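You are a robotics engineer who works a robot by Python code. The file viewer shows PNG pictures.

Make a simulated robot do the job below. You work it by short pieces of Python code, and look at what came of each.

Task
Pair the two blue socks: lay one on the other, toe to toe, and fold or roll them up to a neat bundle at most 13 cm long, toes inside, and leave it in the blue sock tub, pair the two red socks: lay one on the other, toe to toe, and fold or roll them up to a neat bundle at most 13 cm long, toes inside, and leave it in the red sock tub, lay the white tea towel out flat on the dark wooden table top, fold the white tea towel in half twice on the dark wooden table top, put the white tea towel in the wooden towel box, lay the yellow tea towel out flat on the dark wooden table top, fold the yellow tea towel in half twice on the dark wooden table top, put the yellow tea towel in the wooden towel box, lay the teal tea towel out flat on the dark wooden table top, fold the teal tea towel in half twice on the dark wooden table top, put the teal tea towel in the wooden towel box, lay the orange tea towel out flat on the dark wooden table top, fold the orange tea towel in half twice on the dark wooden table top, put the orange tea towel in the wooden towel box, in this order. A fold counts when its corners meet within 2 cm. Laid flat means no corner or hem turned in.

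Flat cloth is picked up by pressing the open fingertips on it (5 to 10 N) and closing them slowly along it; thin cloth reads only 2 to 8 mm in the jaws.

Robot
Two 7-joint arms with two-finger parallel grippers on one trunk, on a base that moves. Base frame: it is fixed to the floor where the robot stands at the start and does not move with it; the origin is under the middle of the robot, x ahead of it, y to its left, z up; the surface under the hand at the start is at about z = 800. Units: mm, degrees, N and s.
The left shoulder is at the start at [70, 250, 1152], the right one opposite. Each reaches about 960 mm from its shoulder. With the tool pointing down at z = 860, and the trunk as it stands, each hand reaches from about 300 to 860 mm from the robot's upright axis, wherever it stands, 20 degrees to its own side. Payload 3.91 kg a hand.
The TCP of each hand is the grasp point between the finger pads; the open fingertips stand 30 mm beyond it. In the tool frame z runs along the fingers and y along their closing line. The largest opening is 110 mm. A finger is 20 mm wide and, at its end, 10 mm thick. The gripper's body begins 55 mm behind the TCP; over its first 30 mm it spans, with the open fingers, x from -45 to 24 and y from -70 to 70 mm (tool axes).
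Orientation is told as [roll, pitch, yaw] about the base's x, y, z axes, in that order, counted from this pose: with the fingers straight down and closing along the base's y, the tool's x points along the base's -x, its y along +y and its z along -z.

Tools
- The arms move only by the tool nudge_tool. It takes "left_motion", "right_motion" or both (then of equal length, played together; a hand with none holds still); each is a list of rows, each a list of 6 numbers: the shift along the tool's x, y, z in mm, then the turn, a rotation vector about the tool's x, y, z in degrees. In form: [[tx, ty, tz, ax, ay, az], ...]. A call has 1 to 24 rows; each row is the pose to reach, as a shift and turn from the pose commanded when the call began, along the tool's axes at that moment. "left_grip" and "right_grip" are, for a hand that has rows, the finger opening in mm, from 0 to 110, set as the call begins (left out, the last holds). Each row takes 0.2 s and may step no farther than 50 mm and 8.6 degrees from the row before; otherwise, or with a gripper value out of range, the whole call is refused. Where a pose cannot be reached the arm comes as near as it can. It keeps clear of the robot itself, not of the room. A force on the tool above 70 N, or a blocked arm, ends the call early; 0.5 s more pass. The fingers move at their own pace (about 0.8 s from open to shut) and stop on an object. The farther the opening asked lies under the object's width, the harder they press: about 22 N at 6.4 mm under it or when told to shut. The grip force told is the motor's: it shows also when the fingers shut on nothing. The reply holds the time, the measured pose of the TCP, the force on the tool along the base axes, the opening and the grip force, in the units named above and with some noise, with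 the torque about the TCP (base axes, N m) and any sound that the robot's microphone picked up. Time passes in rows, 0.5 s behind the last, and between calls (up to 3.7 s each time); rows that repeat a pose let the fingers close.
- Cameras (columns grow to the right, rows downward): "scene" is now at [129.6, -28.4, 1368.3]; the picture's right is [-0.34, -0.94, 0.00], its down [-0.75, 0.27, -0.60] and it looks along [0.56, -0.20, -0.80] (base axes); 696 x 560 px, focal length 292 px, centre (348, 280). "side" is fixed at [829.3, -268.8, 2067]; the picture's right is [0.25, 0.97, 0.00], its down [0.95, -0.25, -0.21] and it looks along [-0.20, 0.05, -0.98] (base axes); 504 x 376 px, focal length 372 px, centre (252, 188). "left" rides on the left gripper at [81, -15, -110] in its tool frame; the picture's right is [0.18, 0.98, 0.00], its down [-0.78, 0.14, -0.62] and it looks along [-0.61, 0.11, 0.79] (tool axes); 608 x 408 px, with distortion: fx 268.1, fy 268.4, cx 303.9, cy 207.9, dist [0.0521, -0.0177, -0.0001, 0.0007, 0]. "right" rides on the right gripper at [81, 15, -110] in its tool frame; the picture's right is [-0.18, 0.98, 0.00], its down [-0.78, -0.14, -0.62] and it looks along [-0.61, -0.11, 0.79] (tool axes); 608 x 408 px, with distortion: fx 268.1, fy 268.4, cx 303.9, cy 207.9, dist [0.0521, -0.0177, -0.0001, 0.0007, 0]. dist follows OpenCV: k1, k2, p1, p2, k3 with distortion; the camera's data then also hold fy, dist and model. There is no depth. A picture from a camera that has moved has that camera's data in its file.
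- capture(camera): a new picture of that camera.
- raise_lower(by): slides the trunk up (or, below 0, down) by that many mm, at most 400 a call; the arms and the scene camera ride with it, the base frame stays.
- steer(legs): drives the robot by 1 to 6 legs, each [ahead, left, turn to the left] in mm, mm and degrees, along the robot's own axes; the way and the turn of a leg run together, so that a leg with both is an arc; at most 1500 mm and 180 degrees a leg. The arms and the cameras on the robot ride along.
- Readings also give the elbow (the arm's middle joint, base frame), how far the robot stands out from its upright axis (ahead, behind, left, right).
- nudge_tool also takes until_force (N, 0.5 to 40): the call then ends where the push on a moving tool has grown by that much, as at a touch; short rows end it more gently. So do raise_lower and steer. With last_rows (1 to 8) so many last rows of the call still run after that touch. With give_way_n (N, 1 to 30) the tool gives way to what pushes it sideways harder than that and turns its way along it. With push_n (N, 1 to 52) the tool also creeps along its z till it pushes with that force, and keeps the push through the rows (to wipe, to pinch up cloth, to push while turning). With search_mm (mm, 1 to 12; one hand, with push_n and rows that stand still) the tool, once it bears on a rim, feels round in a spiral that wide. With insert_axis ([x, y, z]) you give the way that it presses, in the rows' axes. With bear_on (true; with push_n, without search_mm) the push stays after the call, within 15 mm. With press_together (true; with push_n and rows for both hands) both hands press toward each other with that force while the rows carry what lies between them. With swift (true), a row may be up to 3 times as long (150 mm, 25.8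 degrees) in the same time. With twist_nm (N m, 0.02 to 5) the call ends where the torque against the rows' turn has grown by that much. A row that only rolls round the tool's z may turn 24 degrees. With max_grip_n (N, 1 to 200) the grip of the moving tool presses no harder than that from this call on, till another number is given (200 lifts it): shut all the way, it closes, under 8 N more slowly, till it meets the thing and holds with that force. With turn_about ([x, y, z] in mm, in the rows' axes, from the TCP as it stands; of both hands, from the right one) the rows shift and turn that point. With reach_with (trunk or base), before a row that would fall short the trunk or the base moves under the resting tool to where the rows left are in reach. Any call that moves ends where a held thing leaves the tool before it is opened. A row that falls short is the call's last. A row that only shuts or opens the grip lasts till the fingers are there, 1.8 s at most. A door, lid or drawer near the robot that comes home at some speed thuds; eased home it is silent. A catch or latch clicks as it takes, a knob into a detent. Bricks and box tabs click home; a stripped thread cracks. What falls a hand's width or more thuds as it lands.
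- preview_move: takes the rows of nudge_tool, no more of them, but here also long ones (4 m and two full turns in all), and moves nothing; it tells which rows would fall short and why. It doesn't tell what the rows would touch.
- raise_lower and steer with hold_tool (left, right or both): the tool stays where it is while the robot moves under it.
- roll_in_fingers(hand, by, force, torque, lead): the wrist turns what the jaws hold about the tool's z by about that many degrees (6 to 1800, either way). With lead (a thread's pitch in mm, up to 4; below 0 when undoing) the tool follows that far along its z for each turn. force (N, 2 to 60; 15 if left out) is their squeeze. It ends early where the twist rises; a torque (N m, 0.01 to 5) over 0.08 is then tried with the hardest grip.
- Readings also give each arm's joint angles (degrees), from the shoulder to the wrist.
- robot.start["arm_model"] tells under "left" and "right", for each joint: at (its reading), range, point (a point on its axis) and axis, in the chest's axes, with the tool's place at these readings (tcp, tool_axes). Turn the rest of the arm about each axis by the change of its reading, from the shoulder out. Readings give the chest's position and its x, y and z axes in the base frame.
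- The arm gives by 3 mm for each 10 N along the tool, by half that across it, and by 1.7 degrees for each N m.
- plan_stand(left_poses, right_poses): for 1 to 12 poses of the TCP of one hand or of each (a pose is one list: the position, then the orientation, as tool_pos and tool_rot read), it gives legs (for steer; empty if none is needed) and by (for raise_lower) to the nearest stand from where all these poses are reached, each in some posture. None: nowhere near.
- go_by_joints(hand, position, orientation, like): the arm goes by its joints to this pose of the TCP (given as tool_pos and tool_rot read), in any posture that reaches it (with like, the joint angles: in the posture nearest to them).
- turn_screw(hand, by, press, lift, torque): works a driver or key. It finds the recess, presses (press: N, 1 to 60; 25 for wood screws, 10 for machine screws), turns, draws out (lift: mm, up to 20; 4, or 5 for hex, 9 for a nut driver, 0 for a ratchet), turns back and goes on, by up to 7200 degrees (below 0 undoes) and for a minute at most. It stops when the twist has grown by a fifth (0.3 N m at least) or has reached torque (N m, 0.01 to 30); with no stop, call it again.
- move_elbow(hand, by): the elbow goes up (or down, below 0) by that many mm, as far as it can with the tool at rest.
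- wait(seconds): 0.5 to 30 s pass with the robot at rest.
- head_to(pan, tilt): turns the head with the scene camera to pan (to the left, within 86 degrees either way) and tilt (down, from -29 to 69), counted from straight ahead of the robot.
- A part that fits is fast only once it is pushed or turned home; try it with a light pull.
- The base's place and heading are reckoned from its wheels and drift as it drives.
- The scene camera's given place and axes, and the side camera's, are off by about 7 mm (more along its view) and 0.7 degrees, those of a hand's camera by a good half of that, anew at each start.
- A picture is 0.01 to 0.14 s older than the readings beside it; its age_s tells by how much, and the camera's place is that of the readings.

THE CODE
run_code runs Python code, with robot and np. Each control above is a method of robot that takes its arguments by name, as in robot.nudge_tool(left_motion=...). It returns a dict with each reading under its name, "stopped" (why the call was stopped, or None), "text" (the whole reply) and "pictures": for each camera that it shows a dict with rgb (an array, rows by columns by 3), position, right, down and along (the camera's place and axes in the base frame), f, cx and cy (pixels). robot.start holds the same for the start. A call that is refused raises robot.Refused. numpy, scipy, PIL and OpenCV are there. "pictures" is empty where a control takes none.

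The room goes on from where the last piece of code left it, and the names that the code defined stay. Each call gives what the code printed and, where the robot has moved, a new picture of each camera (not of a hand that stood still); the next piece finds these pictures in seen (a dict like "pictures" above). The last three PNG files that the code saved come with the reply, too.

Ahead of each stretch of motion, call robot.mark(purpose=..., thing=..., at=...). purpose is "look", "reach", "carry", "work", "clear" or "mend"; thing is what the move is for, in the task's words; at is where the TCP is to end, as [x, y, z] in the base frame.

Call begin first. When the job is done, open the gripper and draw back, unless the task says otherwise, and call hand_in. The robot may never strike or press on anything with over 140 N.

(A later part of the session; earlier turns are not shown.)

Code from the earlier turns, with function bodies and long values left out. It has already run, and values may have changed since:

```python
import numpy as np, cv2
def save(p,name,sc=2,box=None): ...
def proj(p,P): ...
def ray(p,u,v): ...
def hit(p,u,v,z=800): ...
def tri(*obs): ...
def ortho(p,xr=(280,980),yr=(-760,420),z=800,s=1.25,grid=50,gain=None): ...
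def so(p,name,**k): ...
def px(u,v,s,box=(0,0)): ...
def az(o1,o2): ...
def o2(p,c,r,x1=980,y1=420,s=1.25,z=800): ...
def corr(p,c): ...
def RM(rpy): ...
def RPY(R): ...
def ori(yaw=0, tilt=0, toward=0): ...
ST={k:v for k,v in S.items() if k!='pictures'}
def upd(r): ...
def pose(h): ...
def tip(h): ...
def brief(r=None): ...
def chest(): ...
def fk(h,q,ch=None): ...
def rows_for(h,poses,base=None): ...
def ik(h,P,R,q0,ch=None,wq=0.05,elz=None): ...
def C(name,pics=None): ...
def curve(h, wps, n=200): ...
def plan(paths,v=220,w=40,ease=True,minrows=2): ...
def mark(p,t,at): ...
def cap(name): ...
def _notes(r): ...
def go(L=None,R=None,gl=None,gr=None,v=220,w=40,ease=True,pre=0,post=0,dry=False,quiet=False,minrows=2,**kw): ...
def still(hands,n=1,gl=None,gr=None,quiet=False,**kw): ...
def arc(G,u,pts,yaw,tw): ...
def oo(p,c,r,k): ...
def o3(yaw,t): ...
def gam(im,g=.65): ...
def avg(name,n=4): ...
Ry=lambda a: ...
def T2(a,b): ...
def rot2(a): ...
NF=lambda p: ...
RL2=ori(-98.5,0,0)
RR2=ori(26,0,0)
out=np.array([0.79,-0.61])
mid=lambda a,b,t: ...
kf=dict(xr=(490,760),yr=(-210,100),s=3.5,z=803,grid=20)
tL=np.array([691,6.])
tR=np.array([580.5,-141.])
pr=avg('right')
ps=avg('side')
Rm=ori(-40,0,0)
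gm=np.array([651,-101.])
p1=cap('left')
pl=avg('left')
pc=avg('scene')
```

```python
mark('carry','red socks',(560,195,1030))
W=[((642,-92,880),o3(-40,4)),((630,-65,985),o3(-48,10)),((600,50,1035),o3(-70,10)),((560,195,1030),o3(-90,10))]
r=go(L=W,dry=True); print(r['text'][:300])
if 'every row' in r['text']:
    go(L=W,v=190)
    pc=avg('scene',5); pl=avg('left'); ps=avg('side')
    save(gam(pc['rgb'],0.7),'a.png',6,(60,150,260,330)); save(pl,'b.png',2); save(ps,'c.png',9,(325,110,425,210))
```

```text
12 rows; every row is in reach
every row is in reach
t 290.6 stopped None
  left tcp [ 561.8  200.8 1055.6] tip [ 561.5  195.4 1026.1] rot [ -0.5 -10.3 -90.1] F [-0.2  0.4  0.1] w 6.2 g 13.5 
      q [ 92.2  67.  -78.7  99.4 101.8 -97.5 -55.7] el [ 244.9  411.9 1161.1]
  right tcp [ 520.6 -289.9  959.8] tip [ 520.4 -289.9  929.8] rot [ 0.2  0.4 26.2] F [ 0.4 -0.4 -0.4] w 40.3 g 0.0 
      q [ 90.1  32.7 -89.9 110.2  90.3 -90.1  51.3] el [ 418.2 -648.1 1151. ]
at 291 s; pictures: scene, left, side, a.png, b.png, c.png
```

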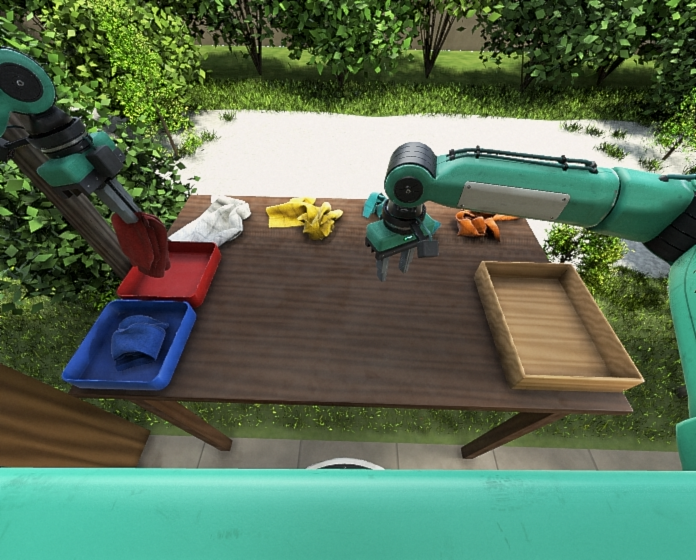

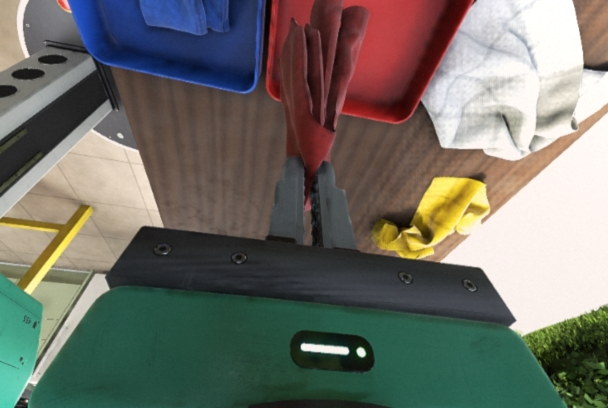

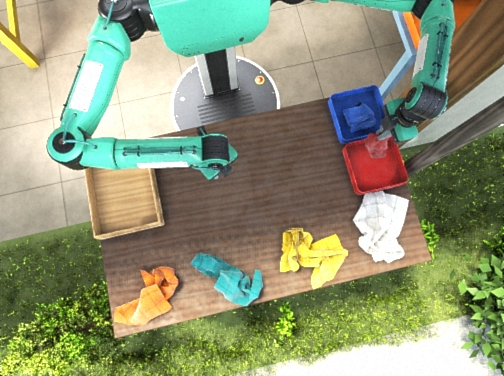

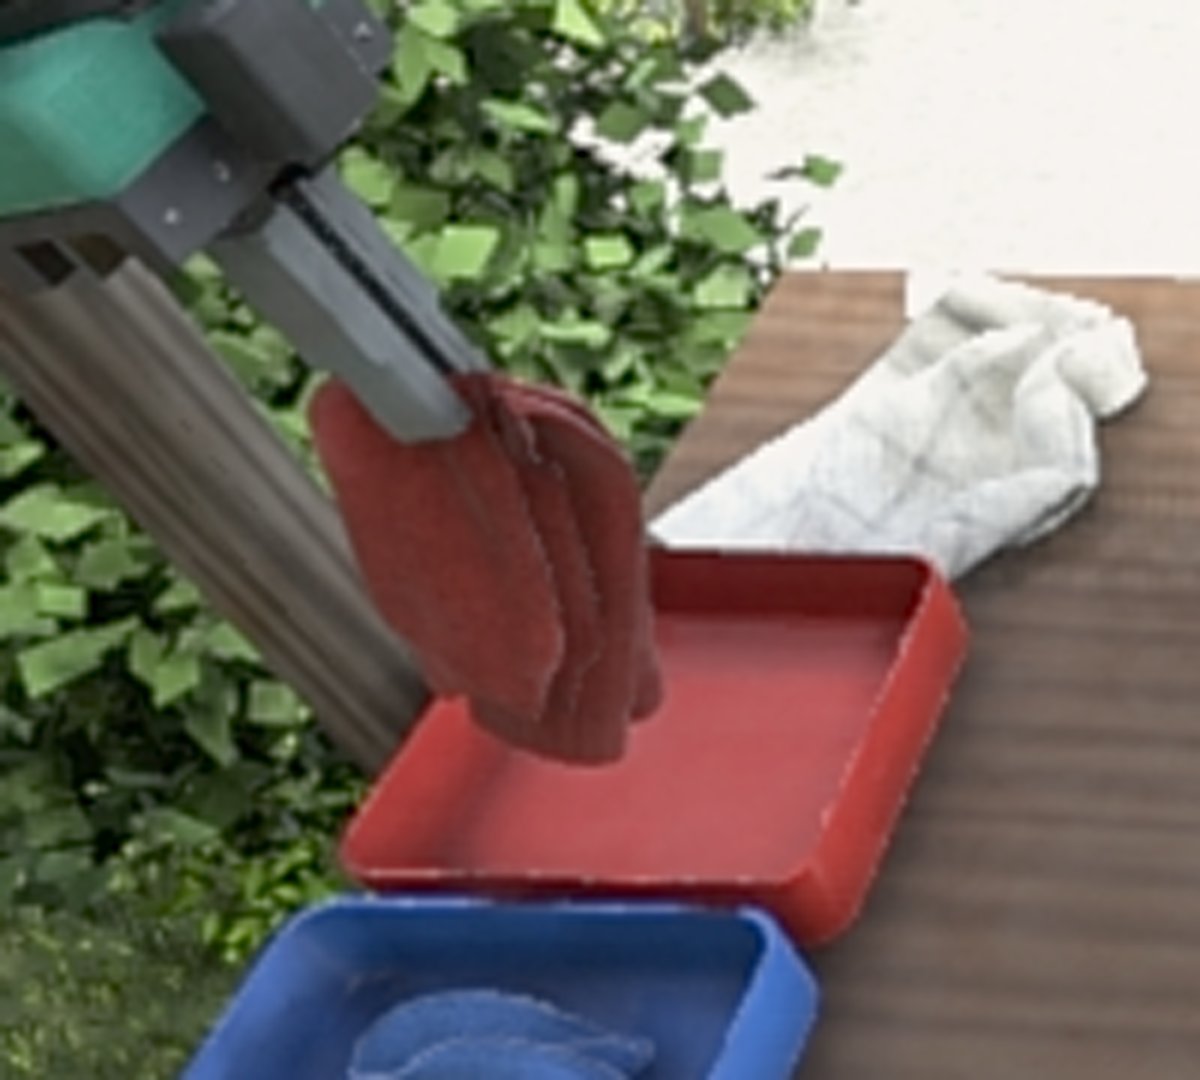

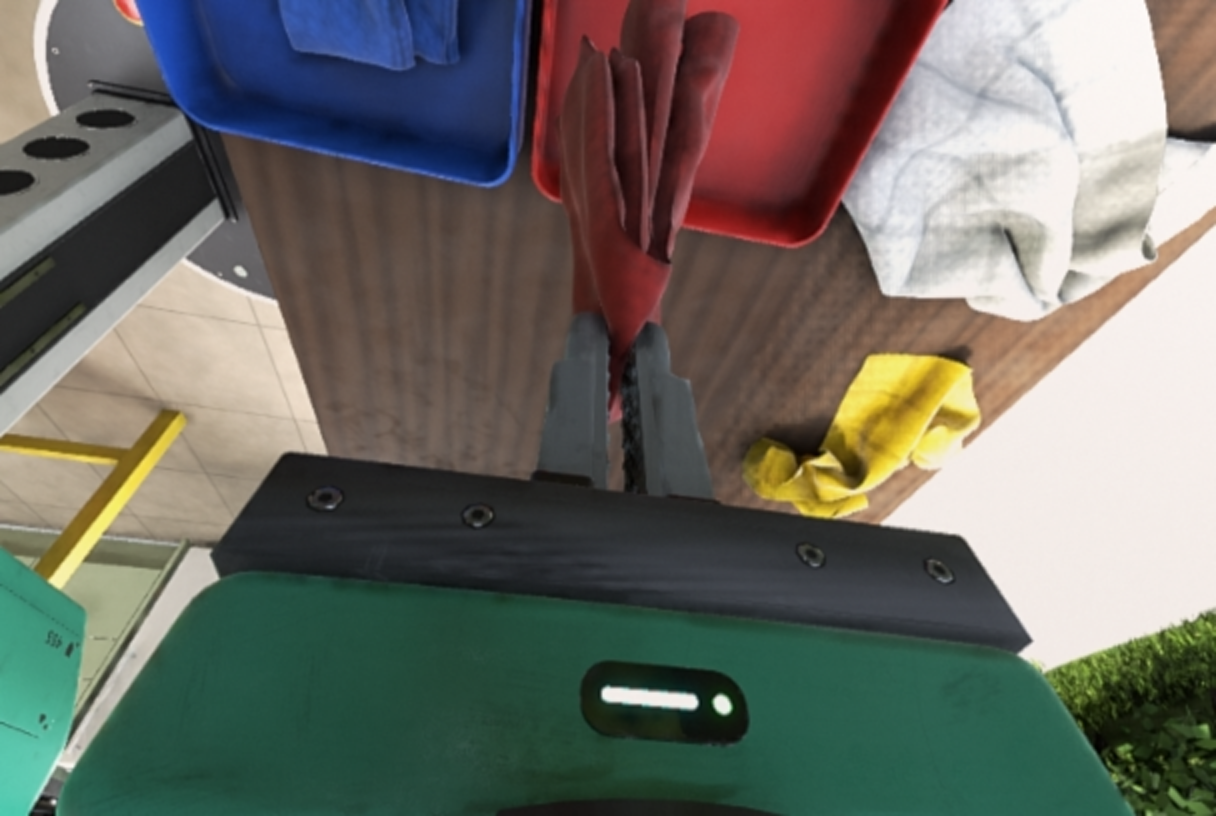

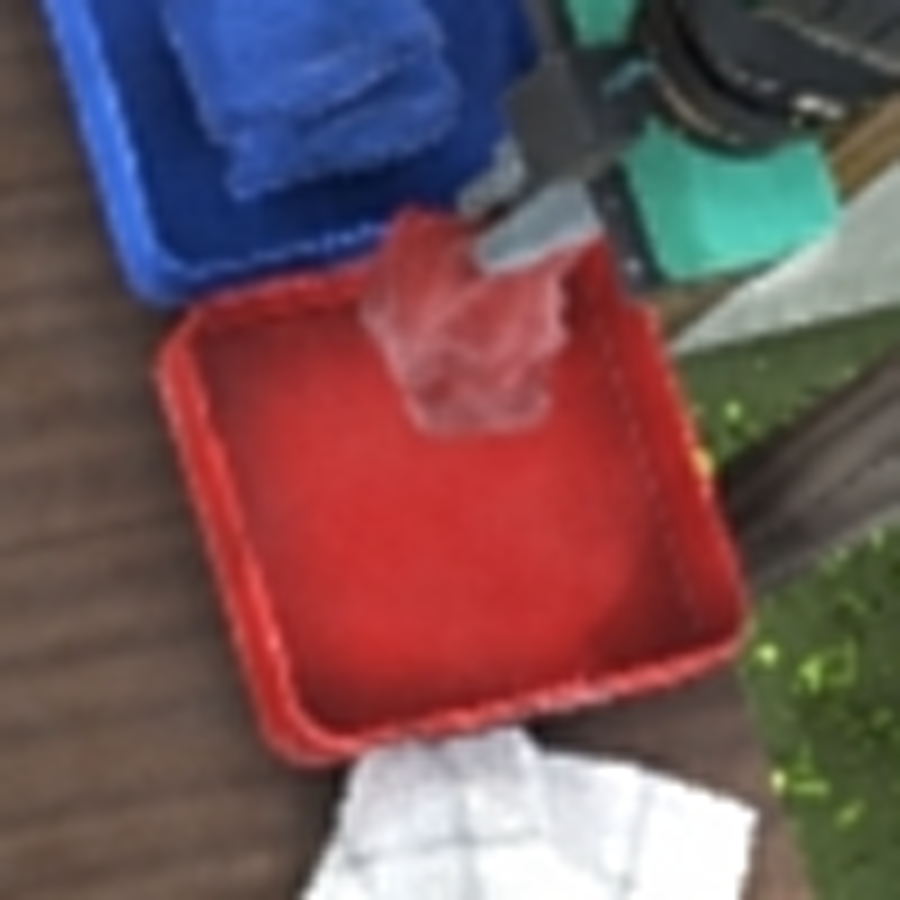

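```python
R90=ori(-90,0,0)
W1=[((560,190,985),o3(-90,5)),((578,186,955),o3(-90,2)),((620,183,922),R90),((672,182,893),ori(-90,3,0))]
W2=[((650,185,888),ori(-90,10,0)),((615,190,868),ori(-90,24,0)),((588,195,840),ori(-90,34,0))]
r=go(L=W1+W2,v=120,dry=True); print(r['text'][:300])
if 'every row' in r['text']:
    mark('work','red socks',(672,182,893))
    go(L=W1,v=120)
    pc=avg('scene'); pl=avg('left'); ps=avg('side')
    kq=dict(xr=(505,705),yr=(120,330),s=4.5,z=808,grid=20)
    save(gam(pc['rgb'],0.7),'a.png',8,(100,190,250,320)); save(pl,'b.png',2); so(pl,'c.png',gain=0.7,**kq)
```

```text
14 rows; every row is in reach
every row is in reach
t 293.3 stopped None
  left tcp [670.  182.3 922.8] tip [671.6 182.2 892.8] rot [  3.   -0.1 -90.1] F [-0.1  0.2 -0.1] w 6.2 g 13.6 
      q [ 82.9  52.4 -84.7  83.8  84.1 -86.4 -58.9] el [ 329.1  356.2 1121.9]
  right tcp [ 520.3 -290.   959.9] tip [ 520.1 -290.   929.9] rot [ 0.2  0.3 26.2] F [ 0.7 -0.2 -0.1] w 40.3 g 0.0 
      q [ 90.   32.7 -90.  110.3  90.1 -89.9  51.4] el [ 417.9 -647.9 1152. ]
at 293 s; pictures: scene, left, side, a.png, b.png, c.png
```

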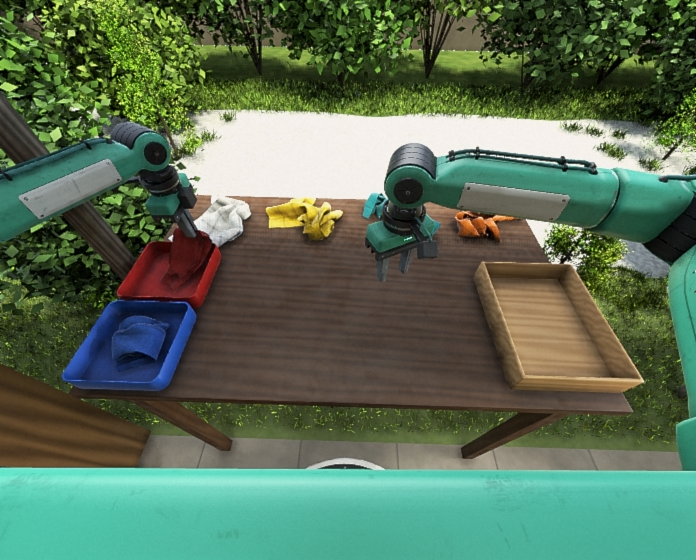

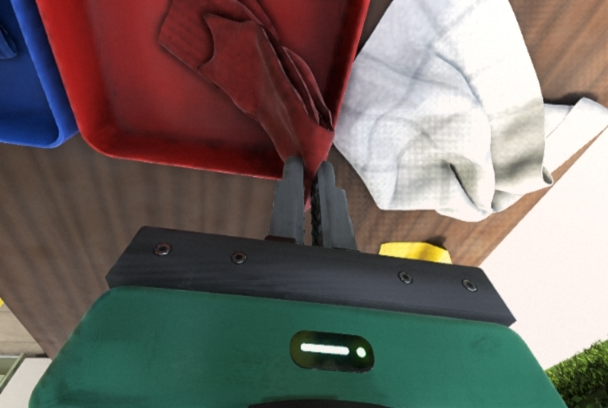

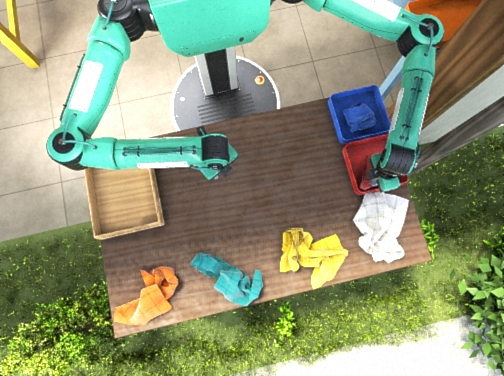

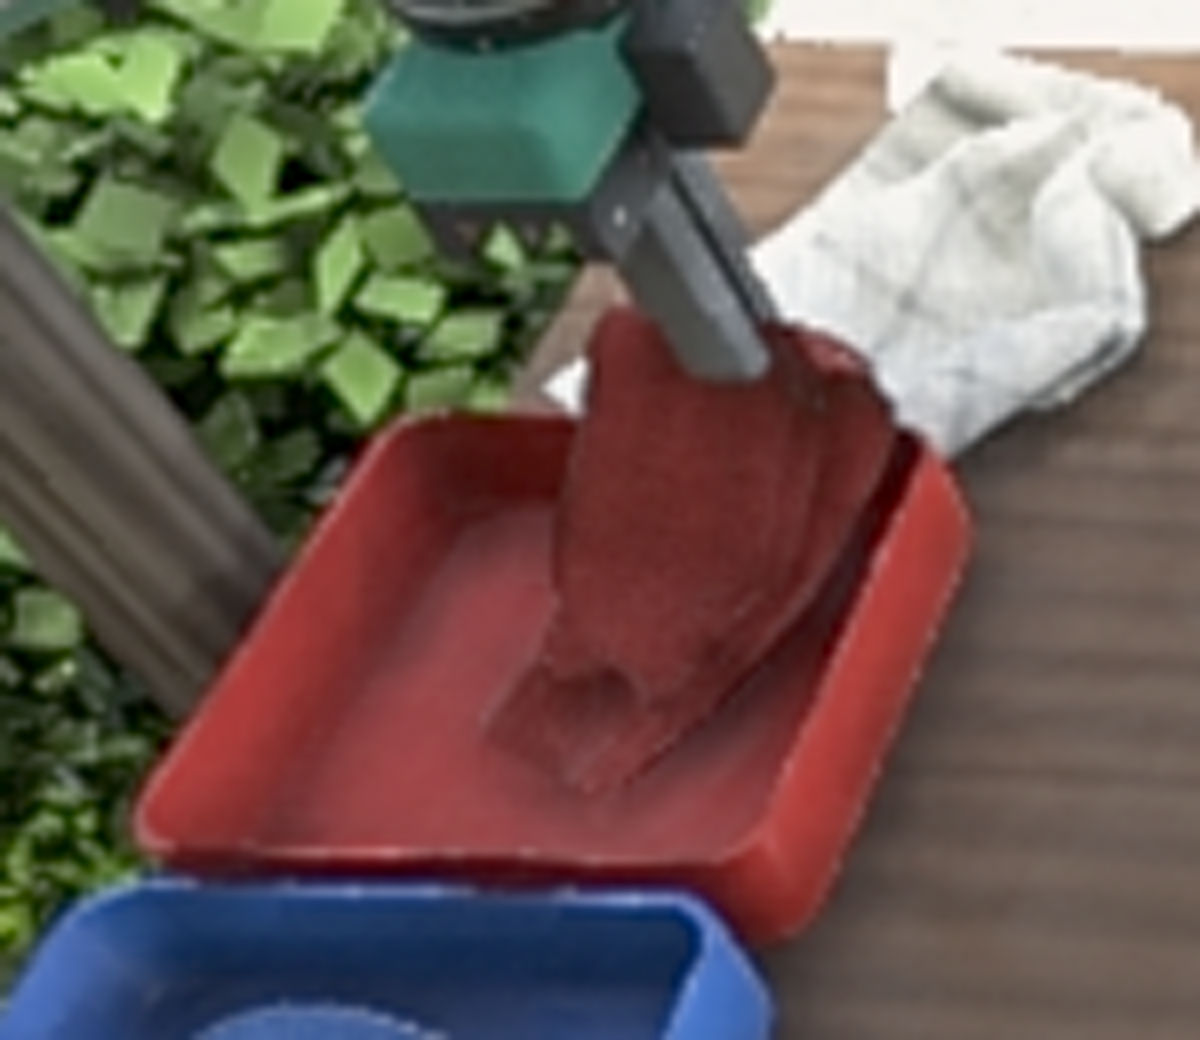

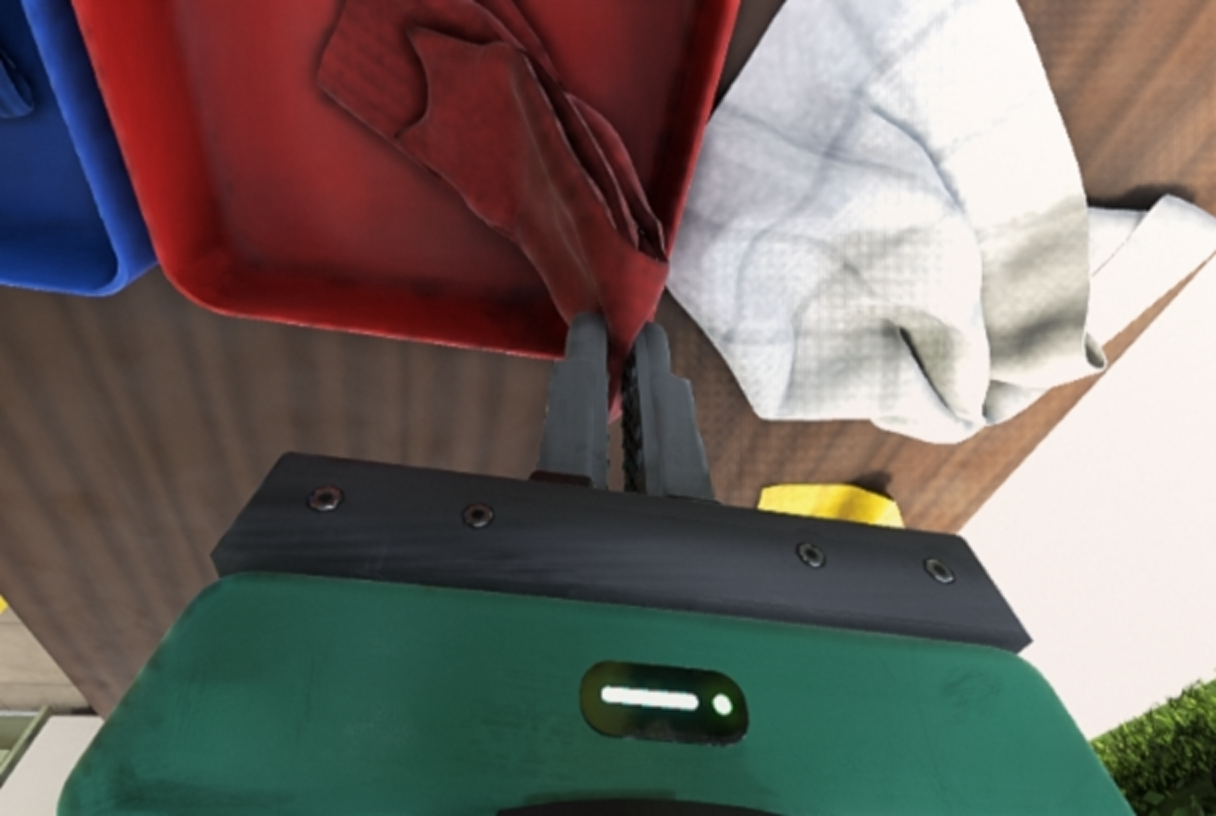

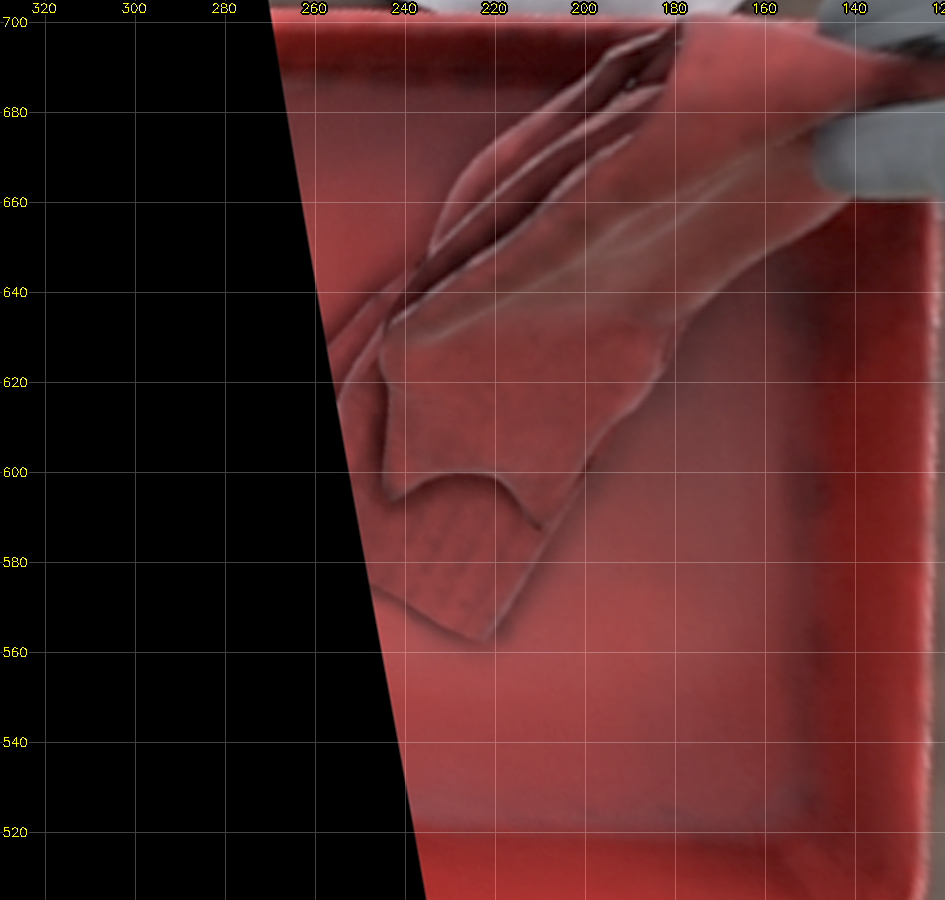

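```python
so(pc,'a.png',gain=0.7,**kq)
def handpts(tipxyz,R,h='left'):
    P=np.array(tipxyz,float)-30*R[:,2]; s=-1 if h=='left' else 1
    loc=[(x,s*15+y,z) for x in (60,105) for y in (-22,22) for z in (-90,-135)]+[(x,y,z) for x in (-45,24) for y in (-70,70) for z in (-55,-85)]+[(-75,y,z) for y in (-22,22) for z in (-65,-110)]
    return np.array([P+R@np.array(l) for l in loc])
def clear_post(tipxyz,R): 
    p=handpts(tipxyz,R); return round(float(np.hypot(p[:,0]-643,p[:,1]-360).min()-30)), round(float(p[:,2].min()))
W2=[((648,192,888),ori(-98,10,5)),((616,211,868),ori(-112,23,0)),((594,224,838),ori(-124,33,-8))]
for w in [((672,182,893),ori(-90,3,0))]+W2: print(clear_post(*w))
r=go(L=W2,v=110,dry=True); print(r['text'][:300])
```

```text
(44, 974)
(37, 958)
(33, 914)
(42, 864)
7 rows; every row is in reach
every row is in reach
at 293 s; pictures: scene, side, a.png
```

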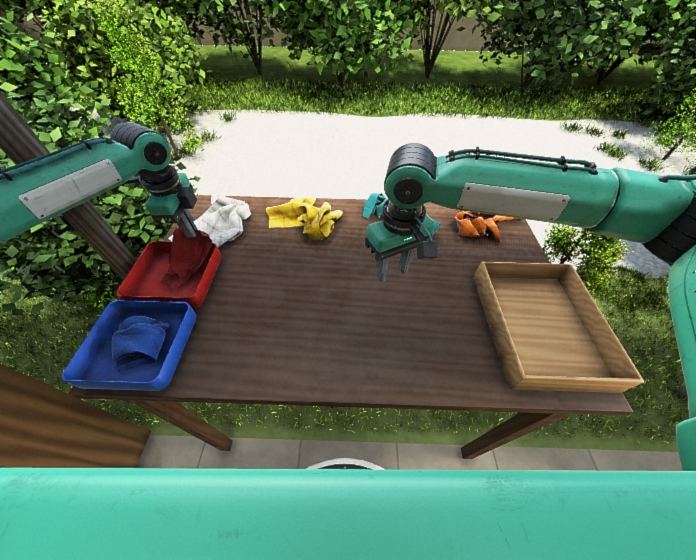

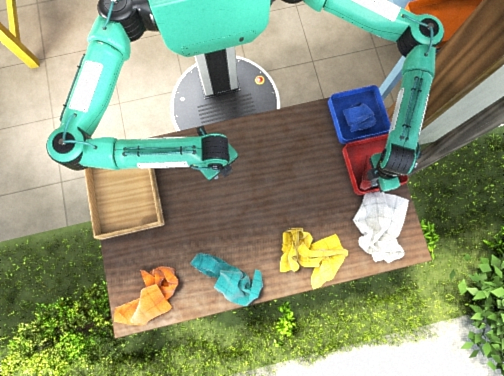

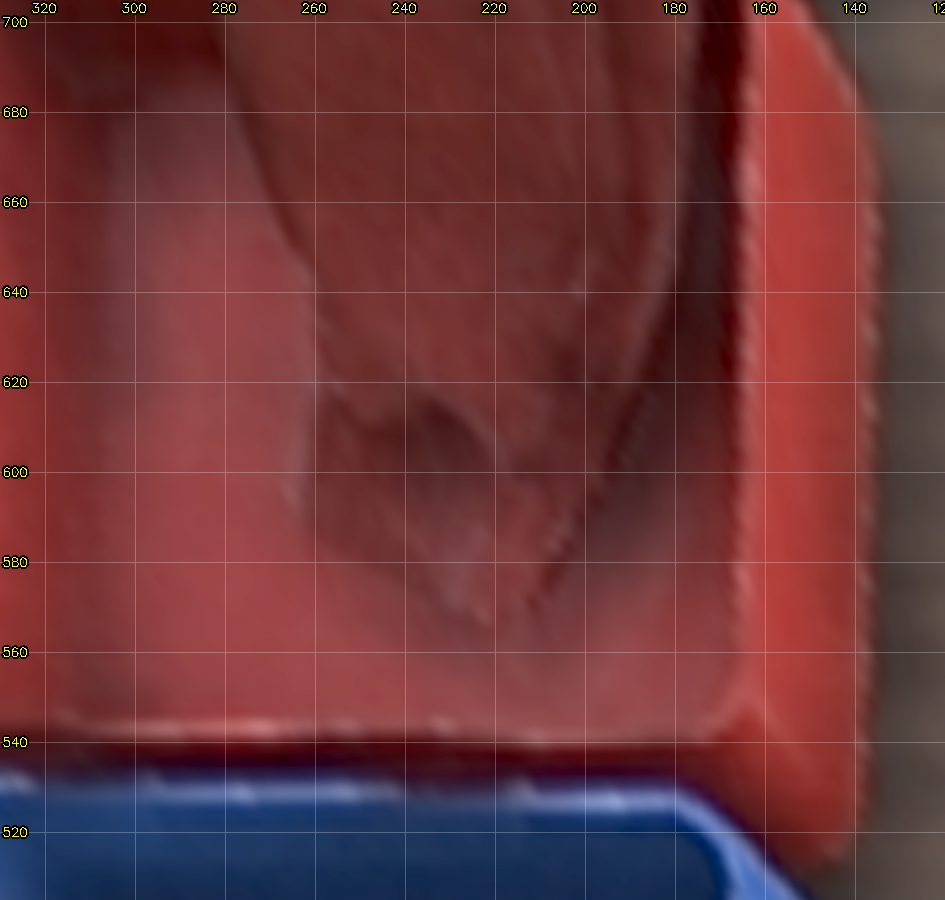

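```python
mark('work','red socks',(594,224,838))
go(L=W2,v=100)
pc=avg('scene'); pl=avg('left'); ps=avg('side')
save(gam(pc['rgb'],0.7),'a.png',8,(100,210,250,330)); save(gam(pl['rgb'],0.7),'b.png',2); so(pl,'c.png',gain=0.7,**{**kq,'z':815})
```

```text
t 295.0 stopped None
  left tcp [577.5 226.1 863.3] tip [593.6 224.  838.1] rot [  30.1   13.8 -119.9] F [0.3 0.3 0. ] w 6.2 g 13.6 
      q [ 70.3  77.2 -87.6 112.7  58.4 -48.7 -76.9] el [ 173.1  437.2 1117.2]
  right tcp [ 520.6 -290.   959.8] tip [ 520.4 -290.   929.8] rot [ 0.2  0.4 26.1] F [ 0.7 -0.2 -0.2] w 40.3 g 0.1 
      q [ 89.9  32.7 -90.  110.1  90.1 -89.9  51.2] el [ 417.9 -647.9 1152. ]
at 295 s; pictures: scene, left, side, a.png, b.png, c.png
```

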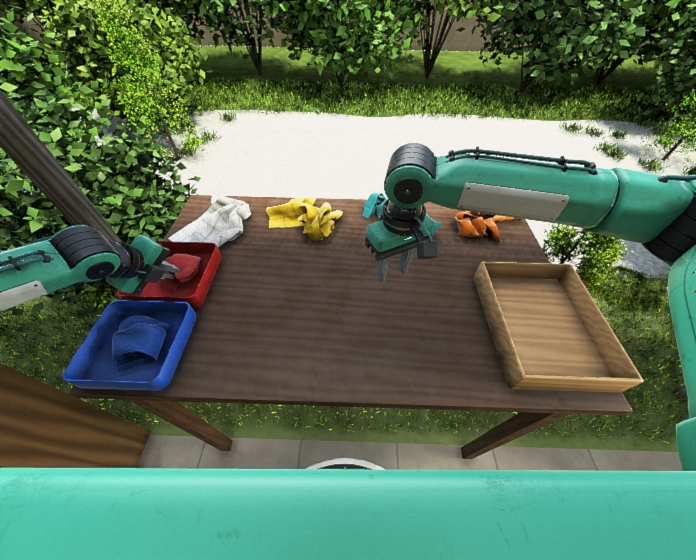

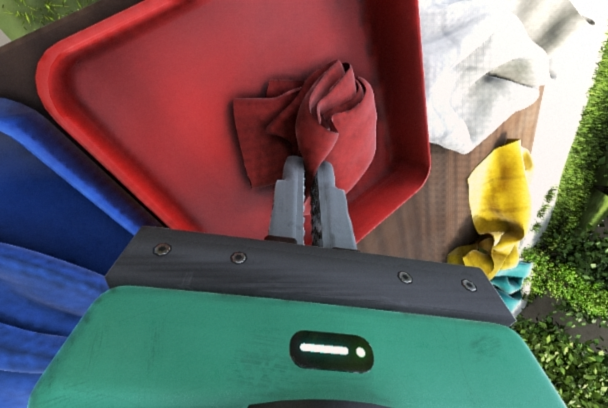

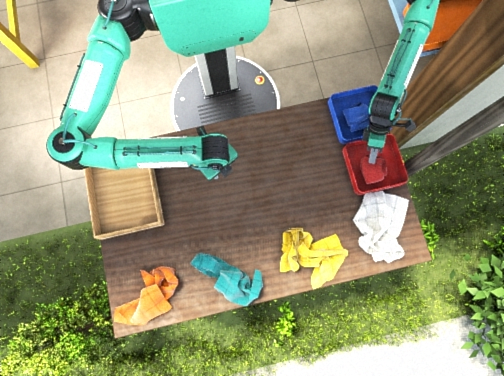

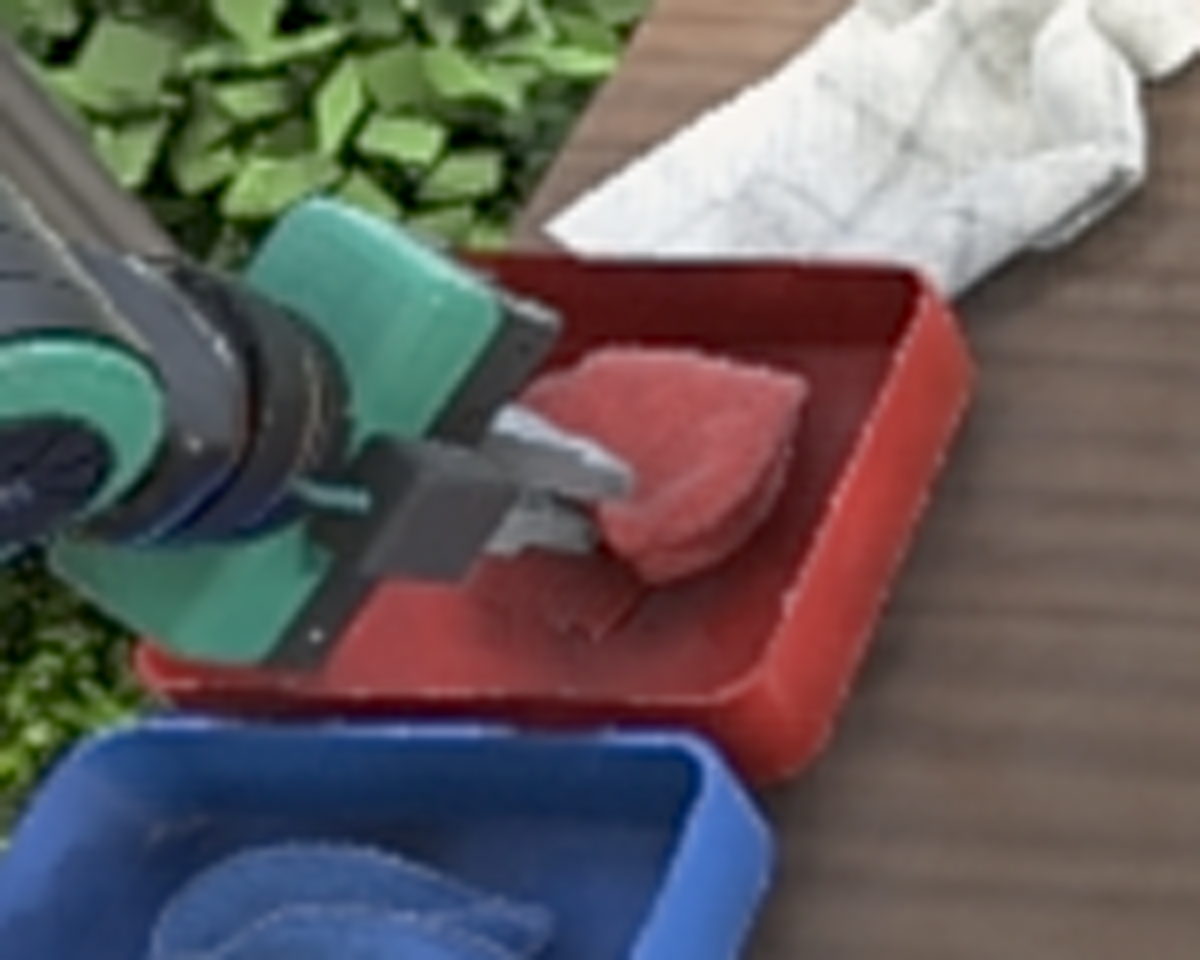

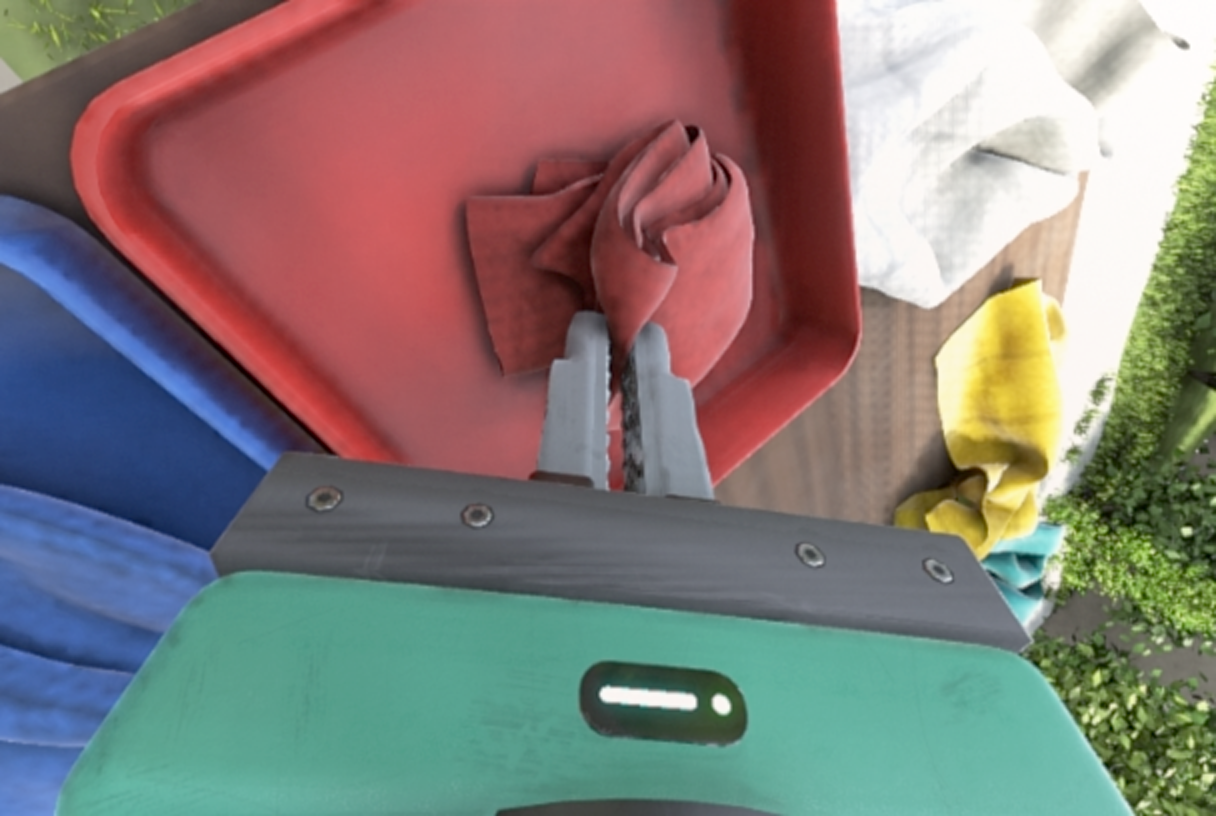

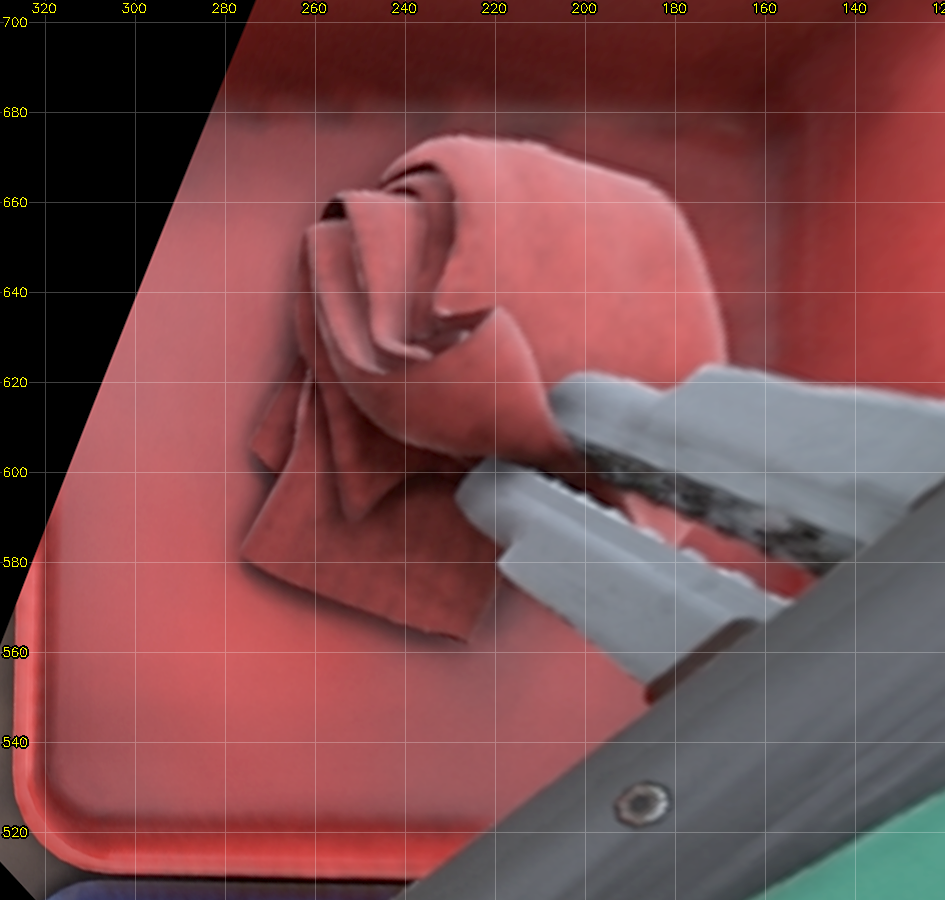

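```python
Rf=ori(-124,33,-8)
for w in [((580,233,833),Rf),((562,236,860),Rf),((545,215,930),ori(-105,15,-8))]: print(clear_post(*w))
go(L=[((580,233,833),Rf)],v=60,quiet=True)
mark('clear','red socks',(560,200,930))
still(['left'],1,gl=22,quiet=True)
go(L=[((563,235,859),Rf),((553,225,895),ori(-115,24,-8)),((575,195,935),ori(-92,8,-8))],v=120)
pc=avg('scene'); pl=avg('left'); ps=avg('side')
save(gam(pc['rgb'],0.7),'a.png',8,(100,210,250,330)); save(gam(pl['rgb'],0.7),'b.png',2); so(pl,'c.png',gain=0.7,**{**kq,'z':815})
```

```text
(49, 859)
(65, 886)
(74, 993)
t 303.3 stopped None
  left tcp [570.3 195.5 964.6] tip [574.4 194.9 934.9] rot [  7.9  -0.9 -92.2] F [0.2 0.2 0.2] w 22.1 g 0.1 
      q [ 83.8  67.8 -81.9 106.8  84.3 -86.  -53.2] el [ 239.1  414.1 1137. ]
  right tcp [ 520.3 -289.7  959.9] tip [ 520.1 -289.7  929.9] rot [ 0.2  0.3 26.2] F [ 0.6 -0.2 -0.2] w 40.3 g 0.2 
      q [ 90.   32.7 -90.  110.2  90.1 -89.9  51.3] el [ 417.9 -647.9 1152. ]
at 303 s; pictures: scene, left, side, a.png, b.png, c.png
```

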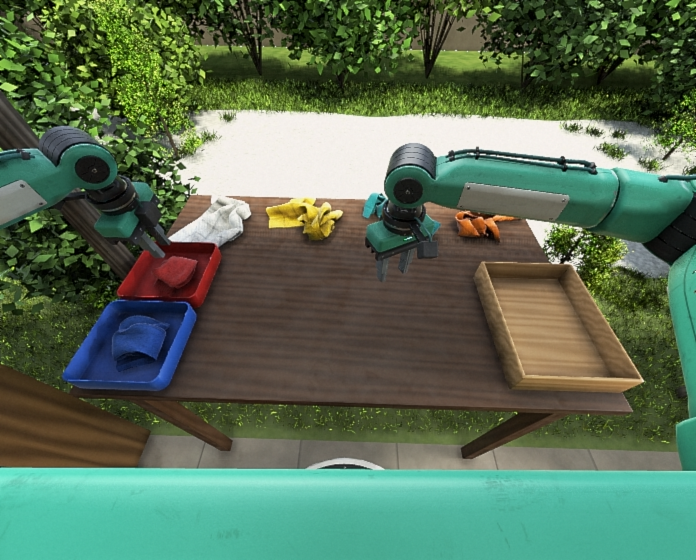

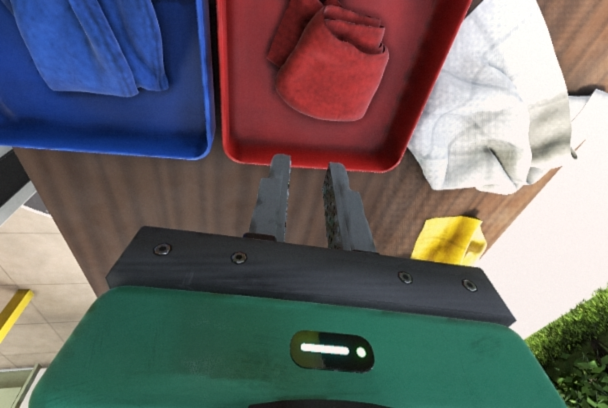

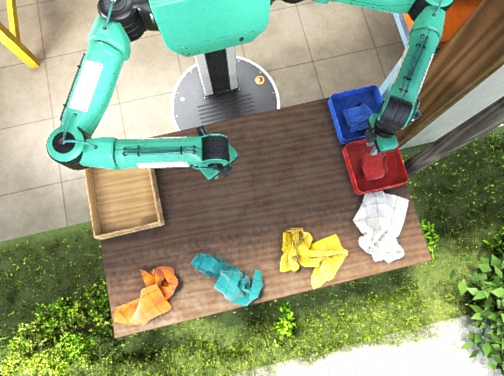

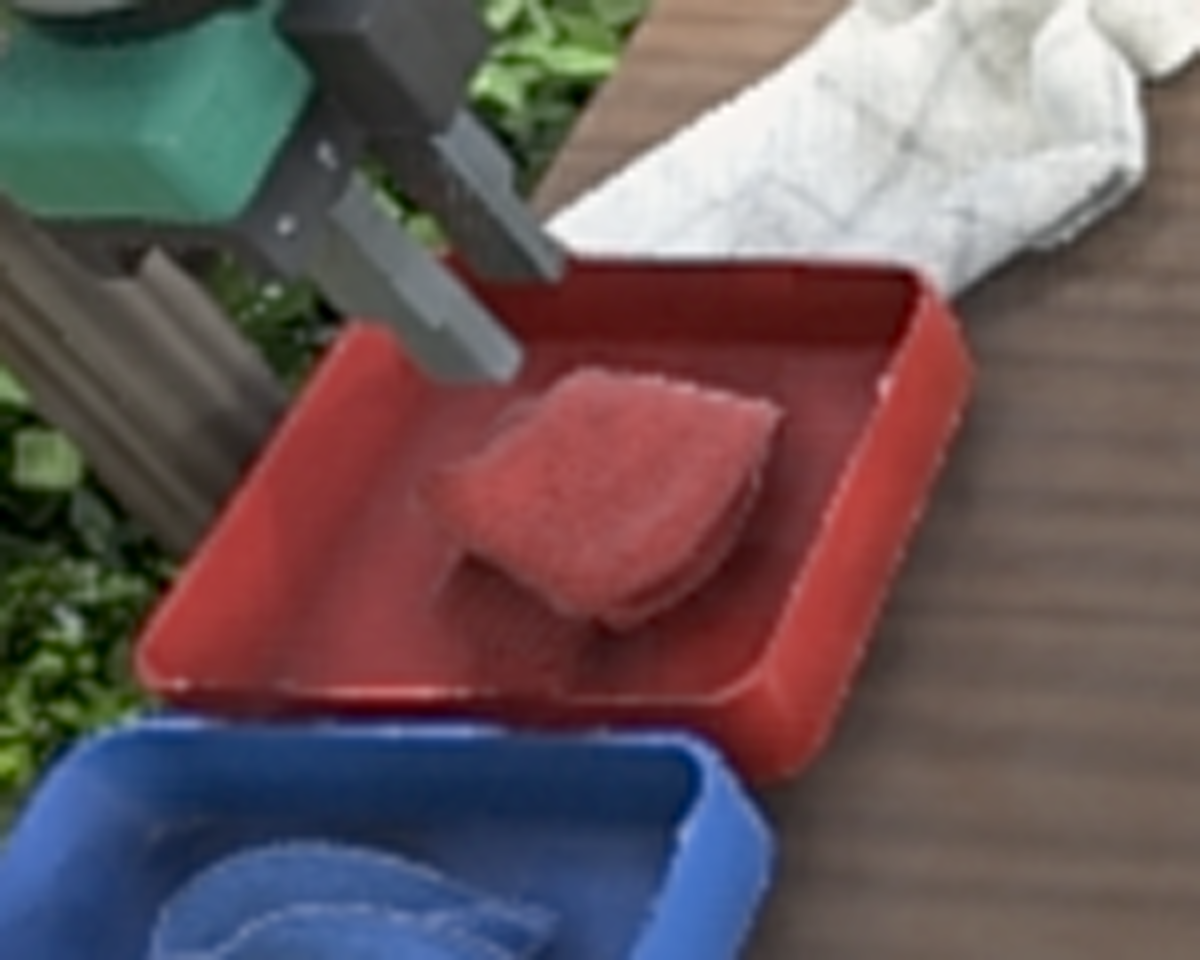

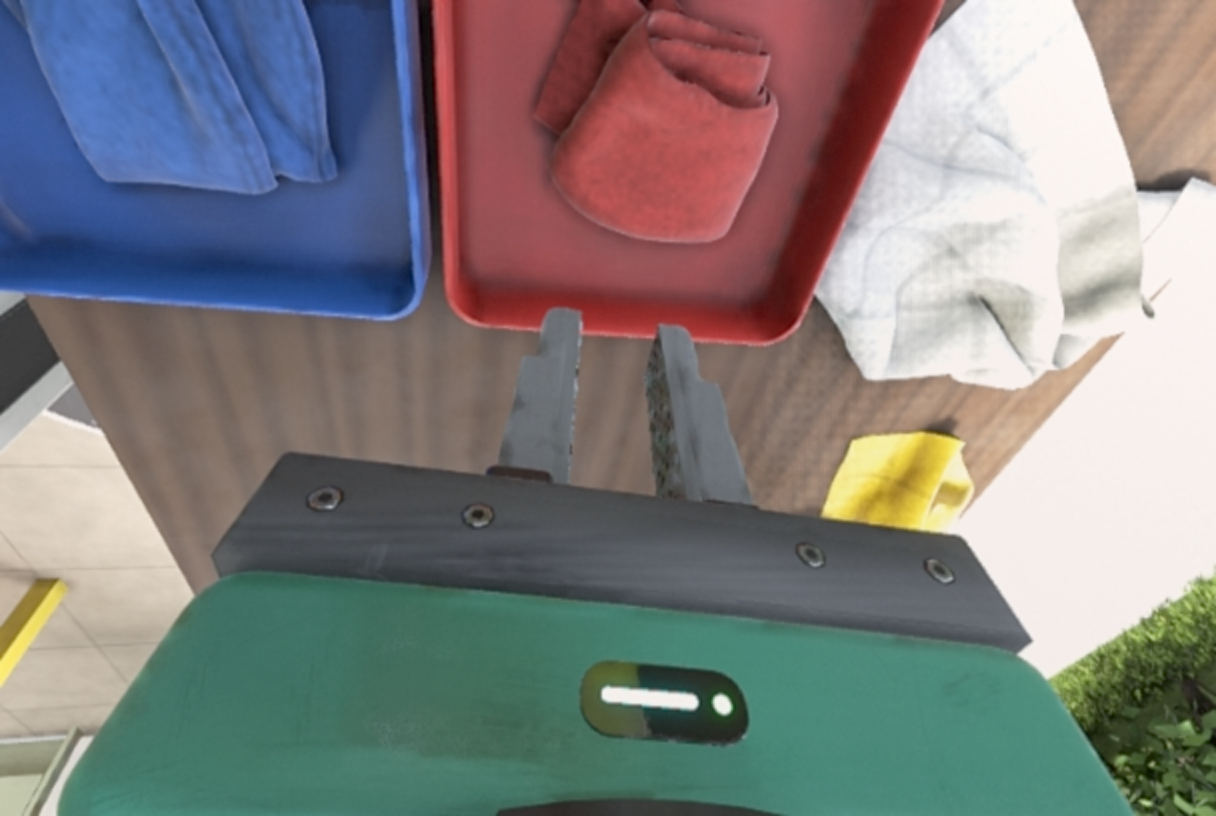

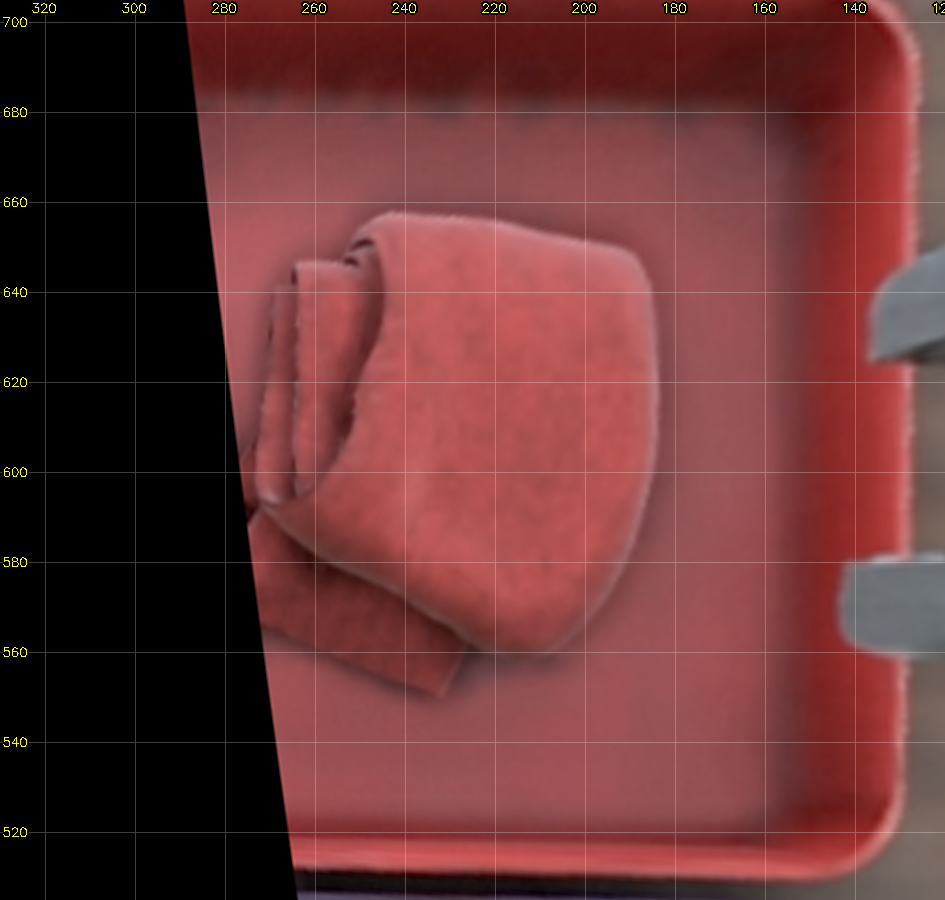

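```python
pc=avg('scene',8); pl=avg('left',6); ps=avg('side',6)
im=pc['rgb'][:,:,0].astype(float)
im=np.clip((im-30)/(150-30),0,1)**0.8*255; im=np.dstack([im]*3).astype(np.uint8)
save(im,'a.png',16,(140,245,210,305))
im=pl['rgb'][:,:,0].astype(float); im=np.clip((im-30)/(170-30),0,1)**0.8*255; im=np.dstack([im]*3).astype(np.uint8)
save(im,'b.png',7,(250,0,410,130))
so(ps,'c.png',gain=0.8,**{**kq,'z':815})
```

```text
at 303 s; pictures: a.png, b.png, c.png
```

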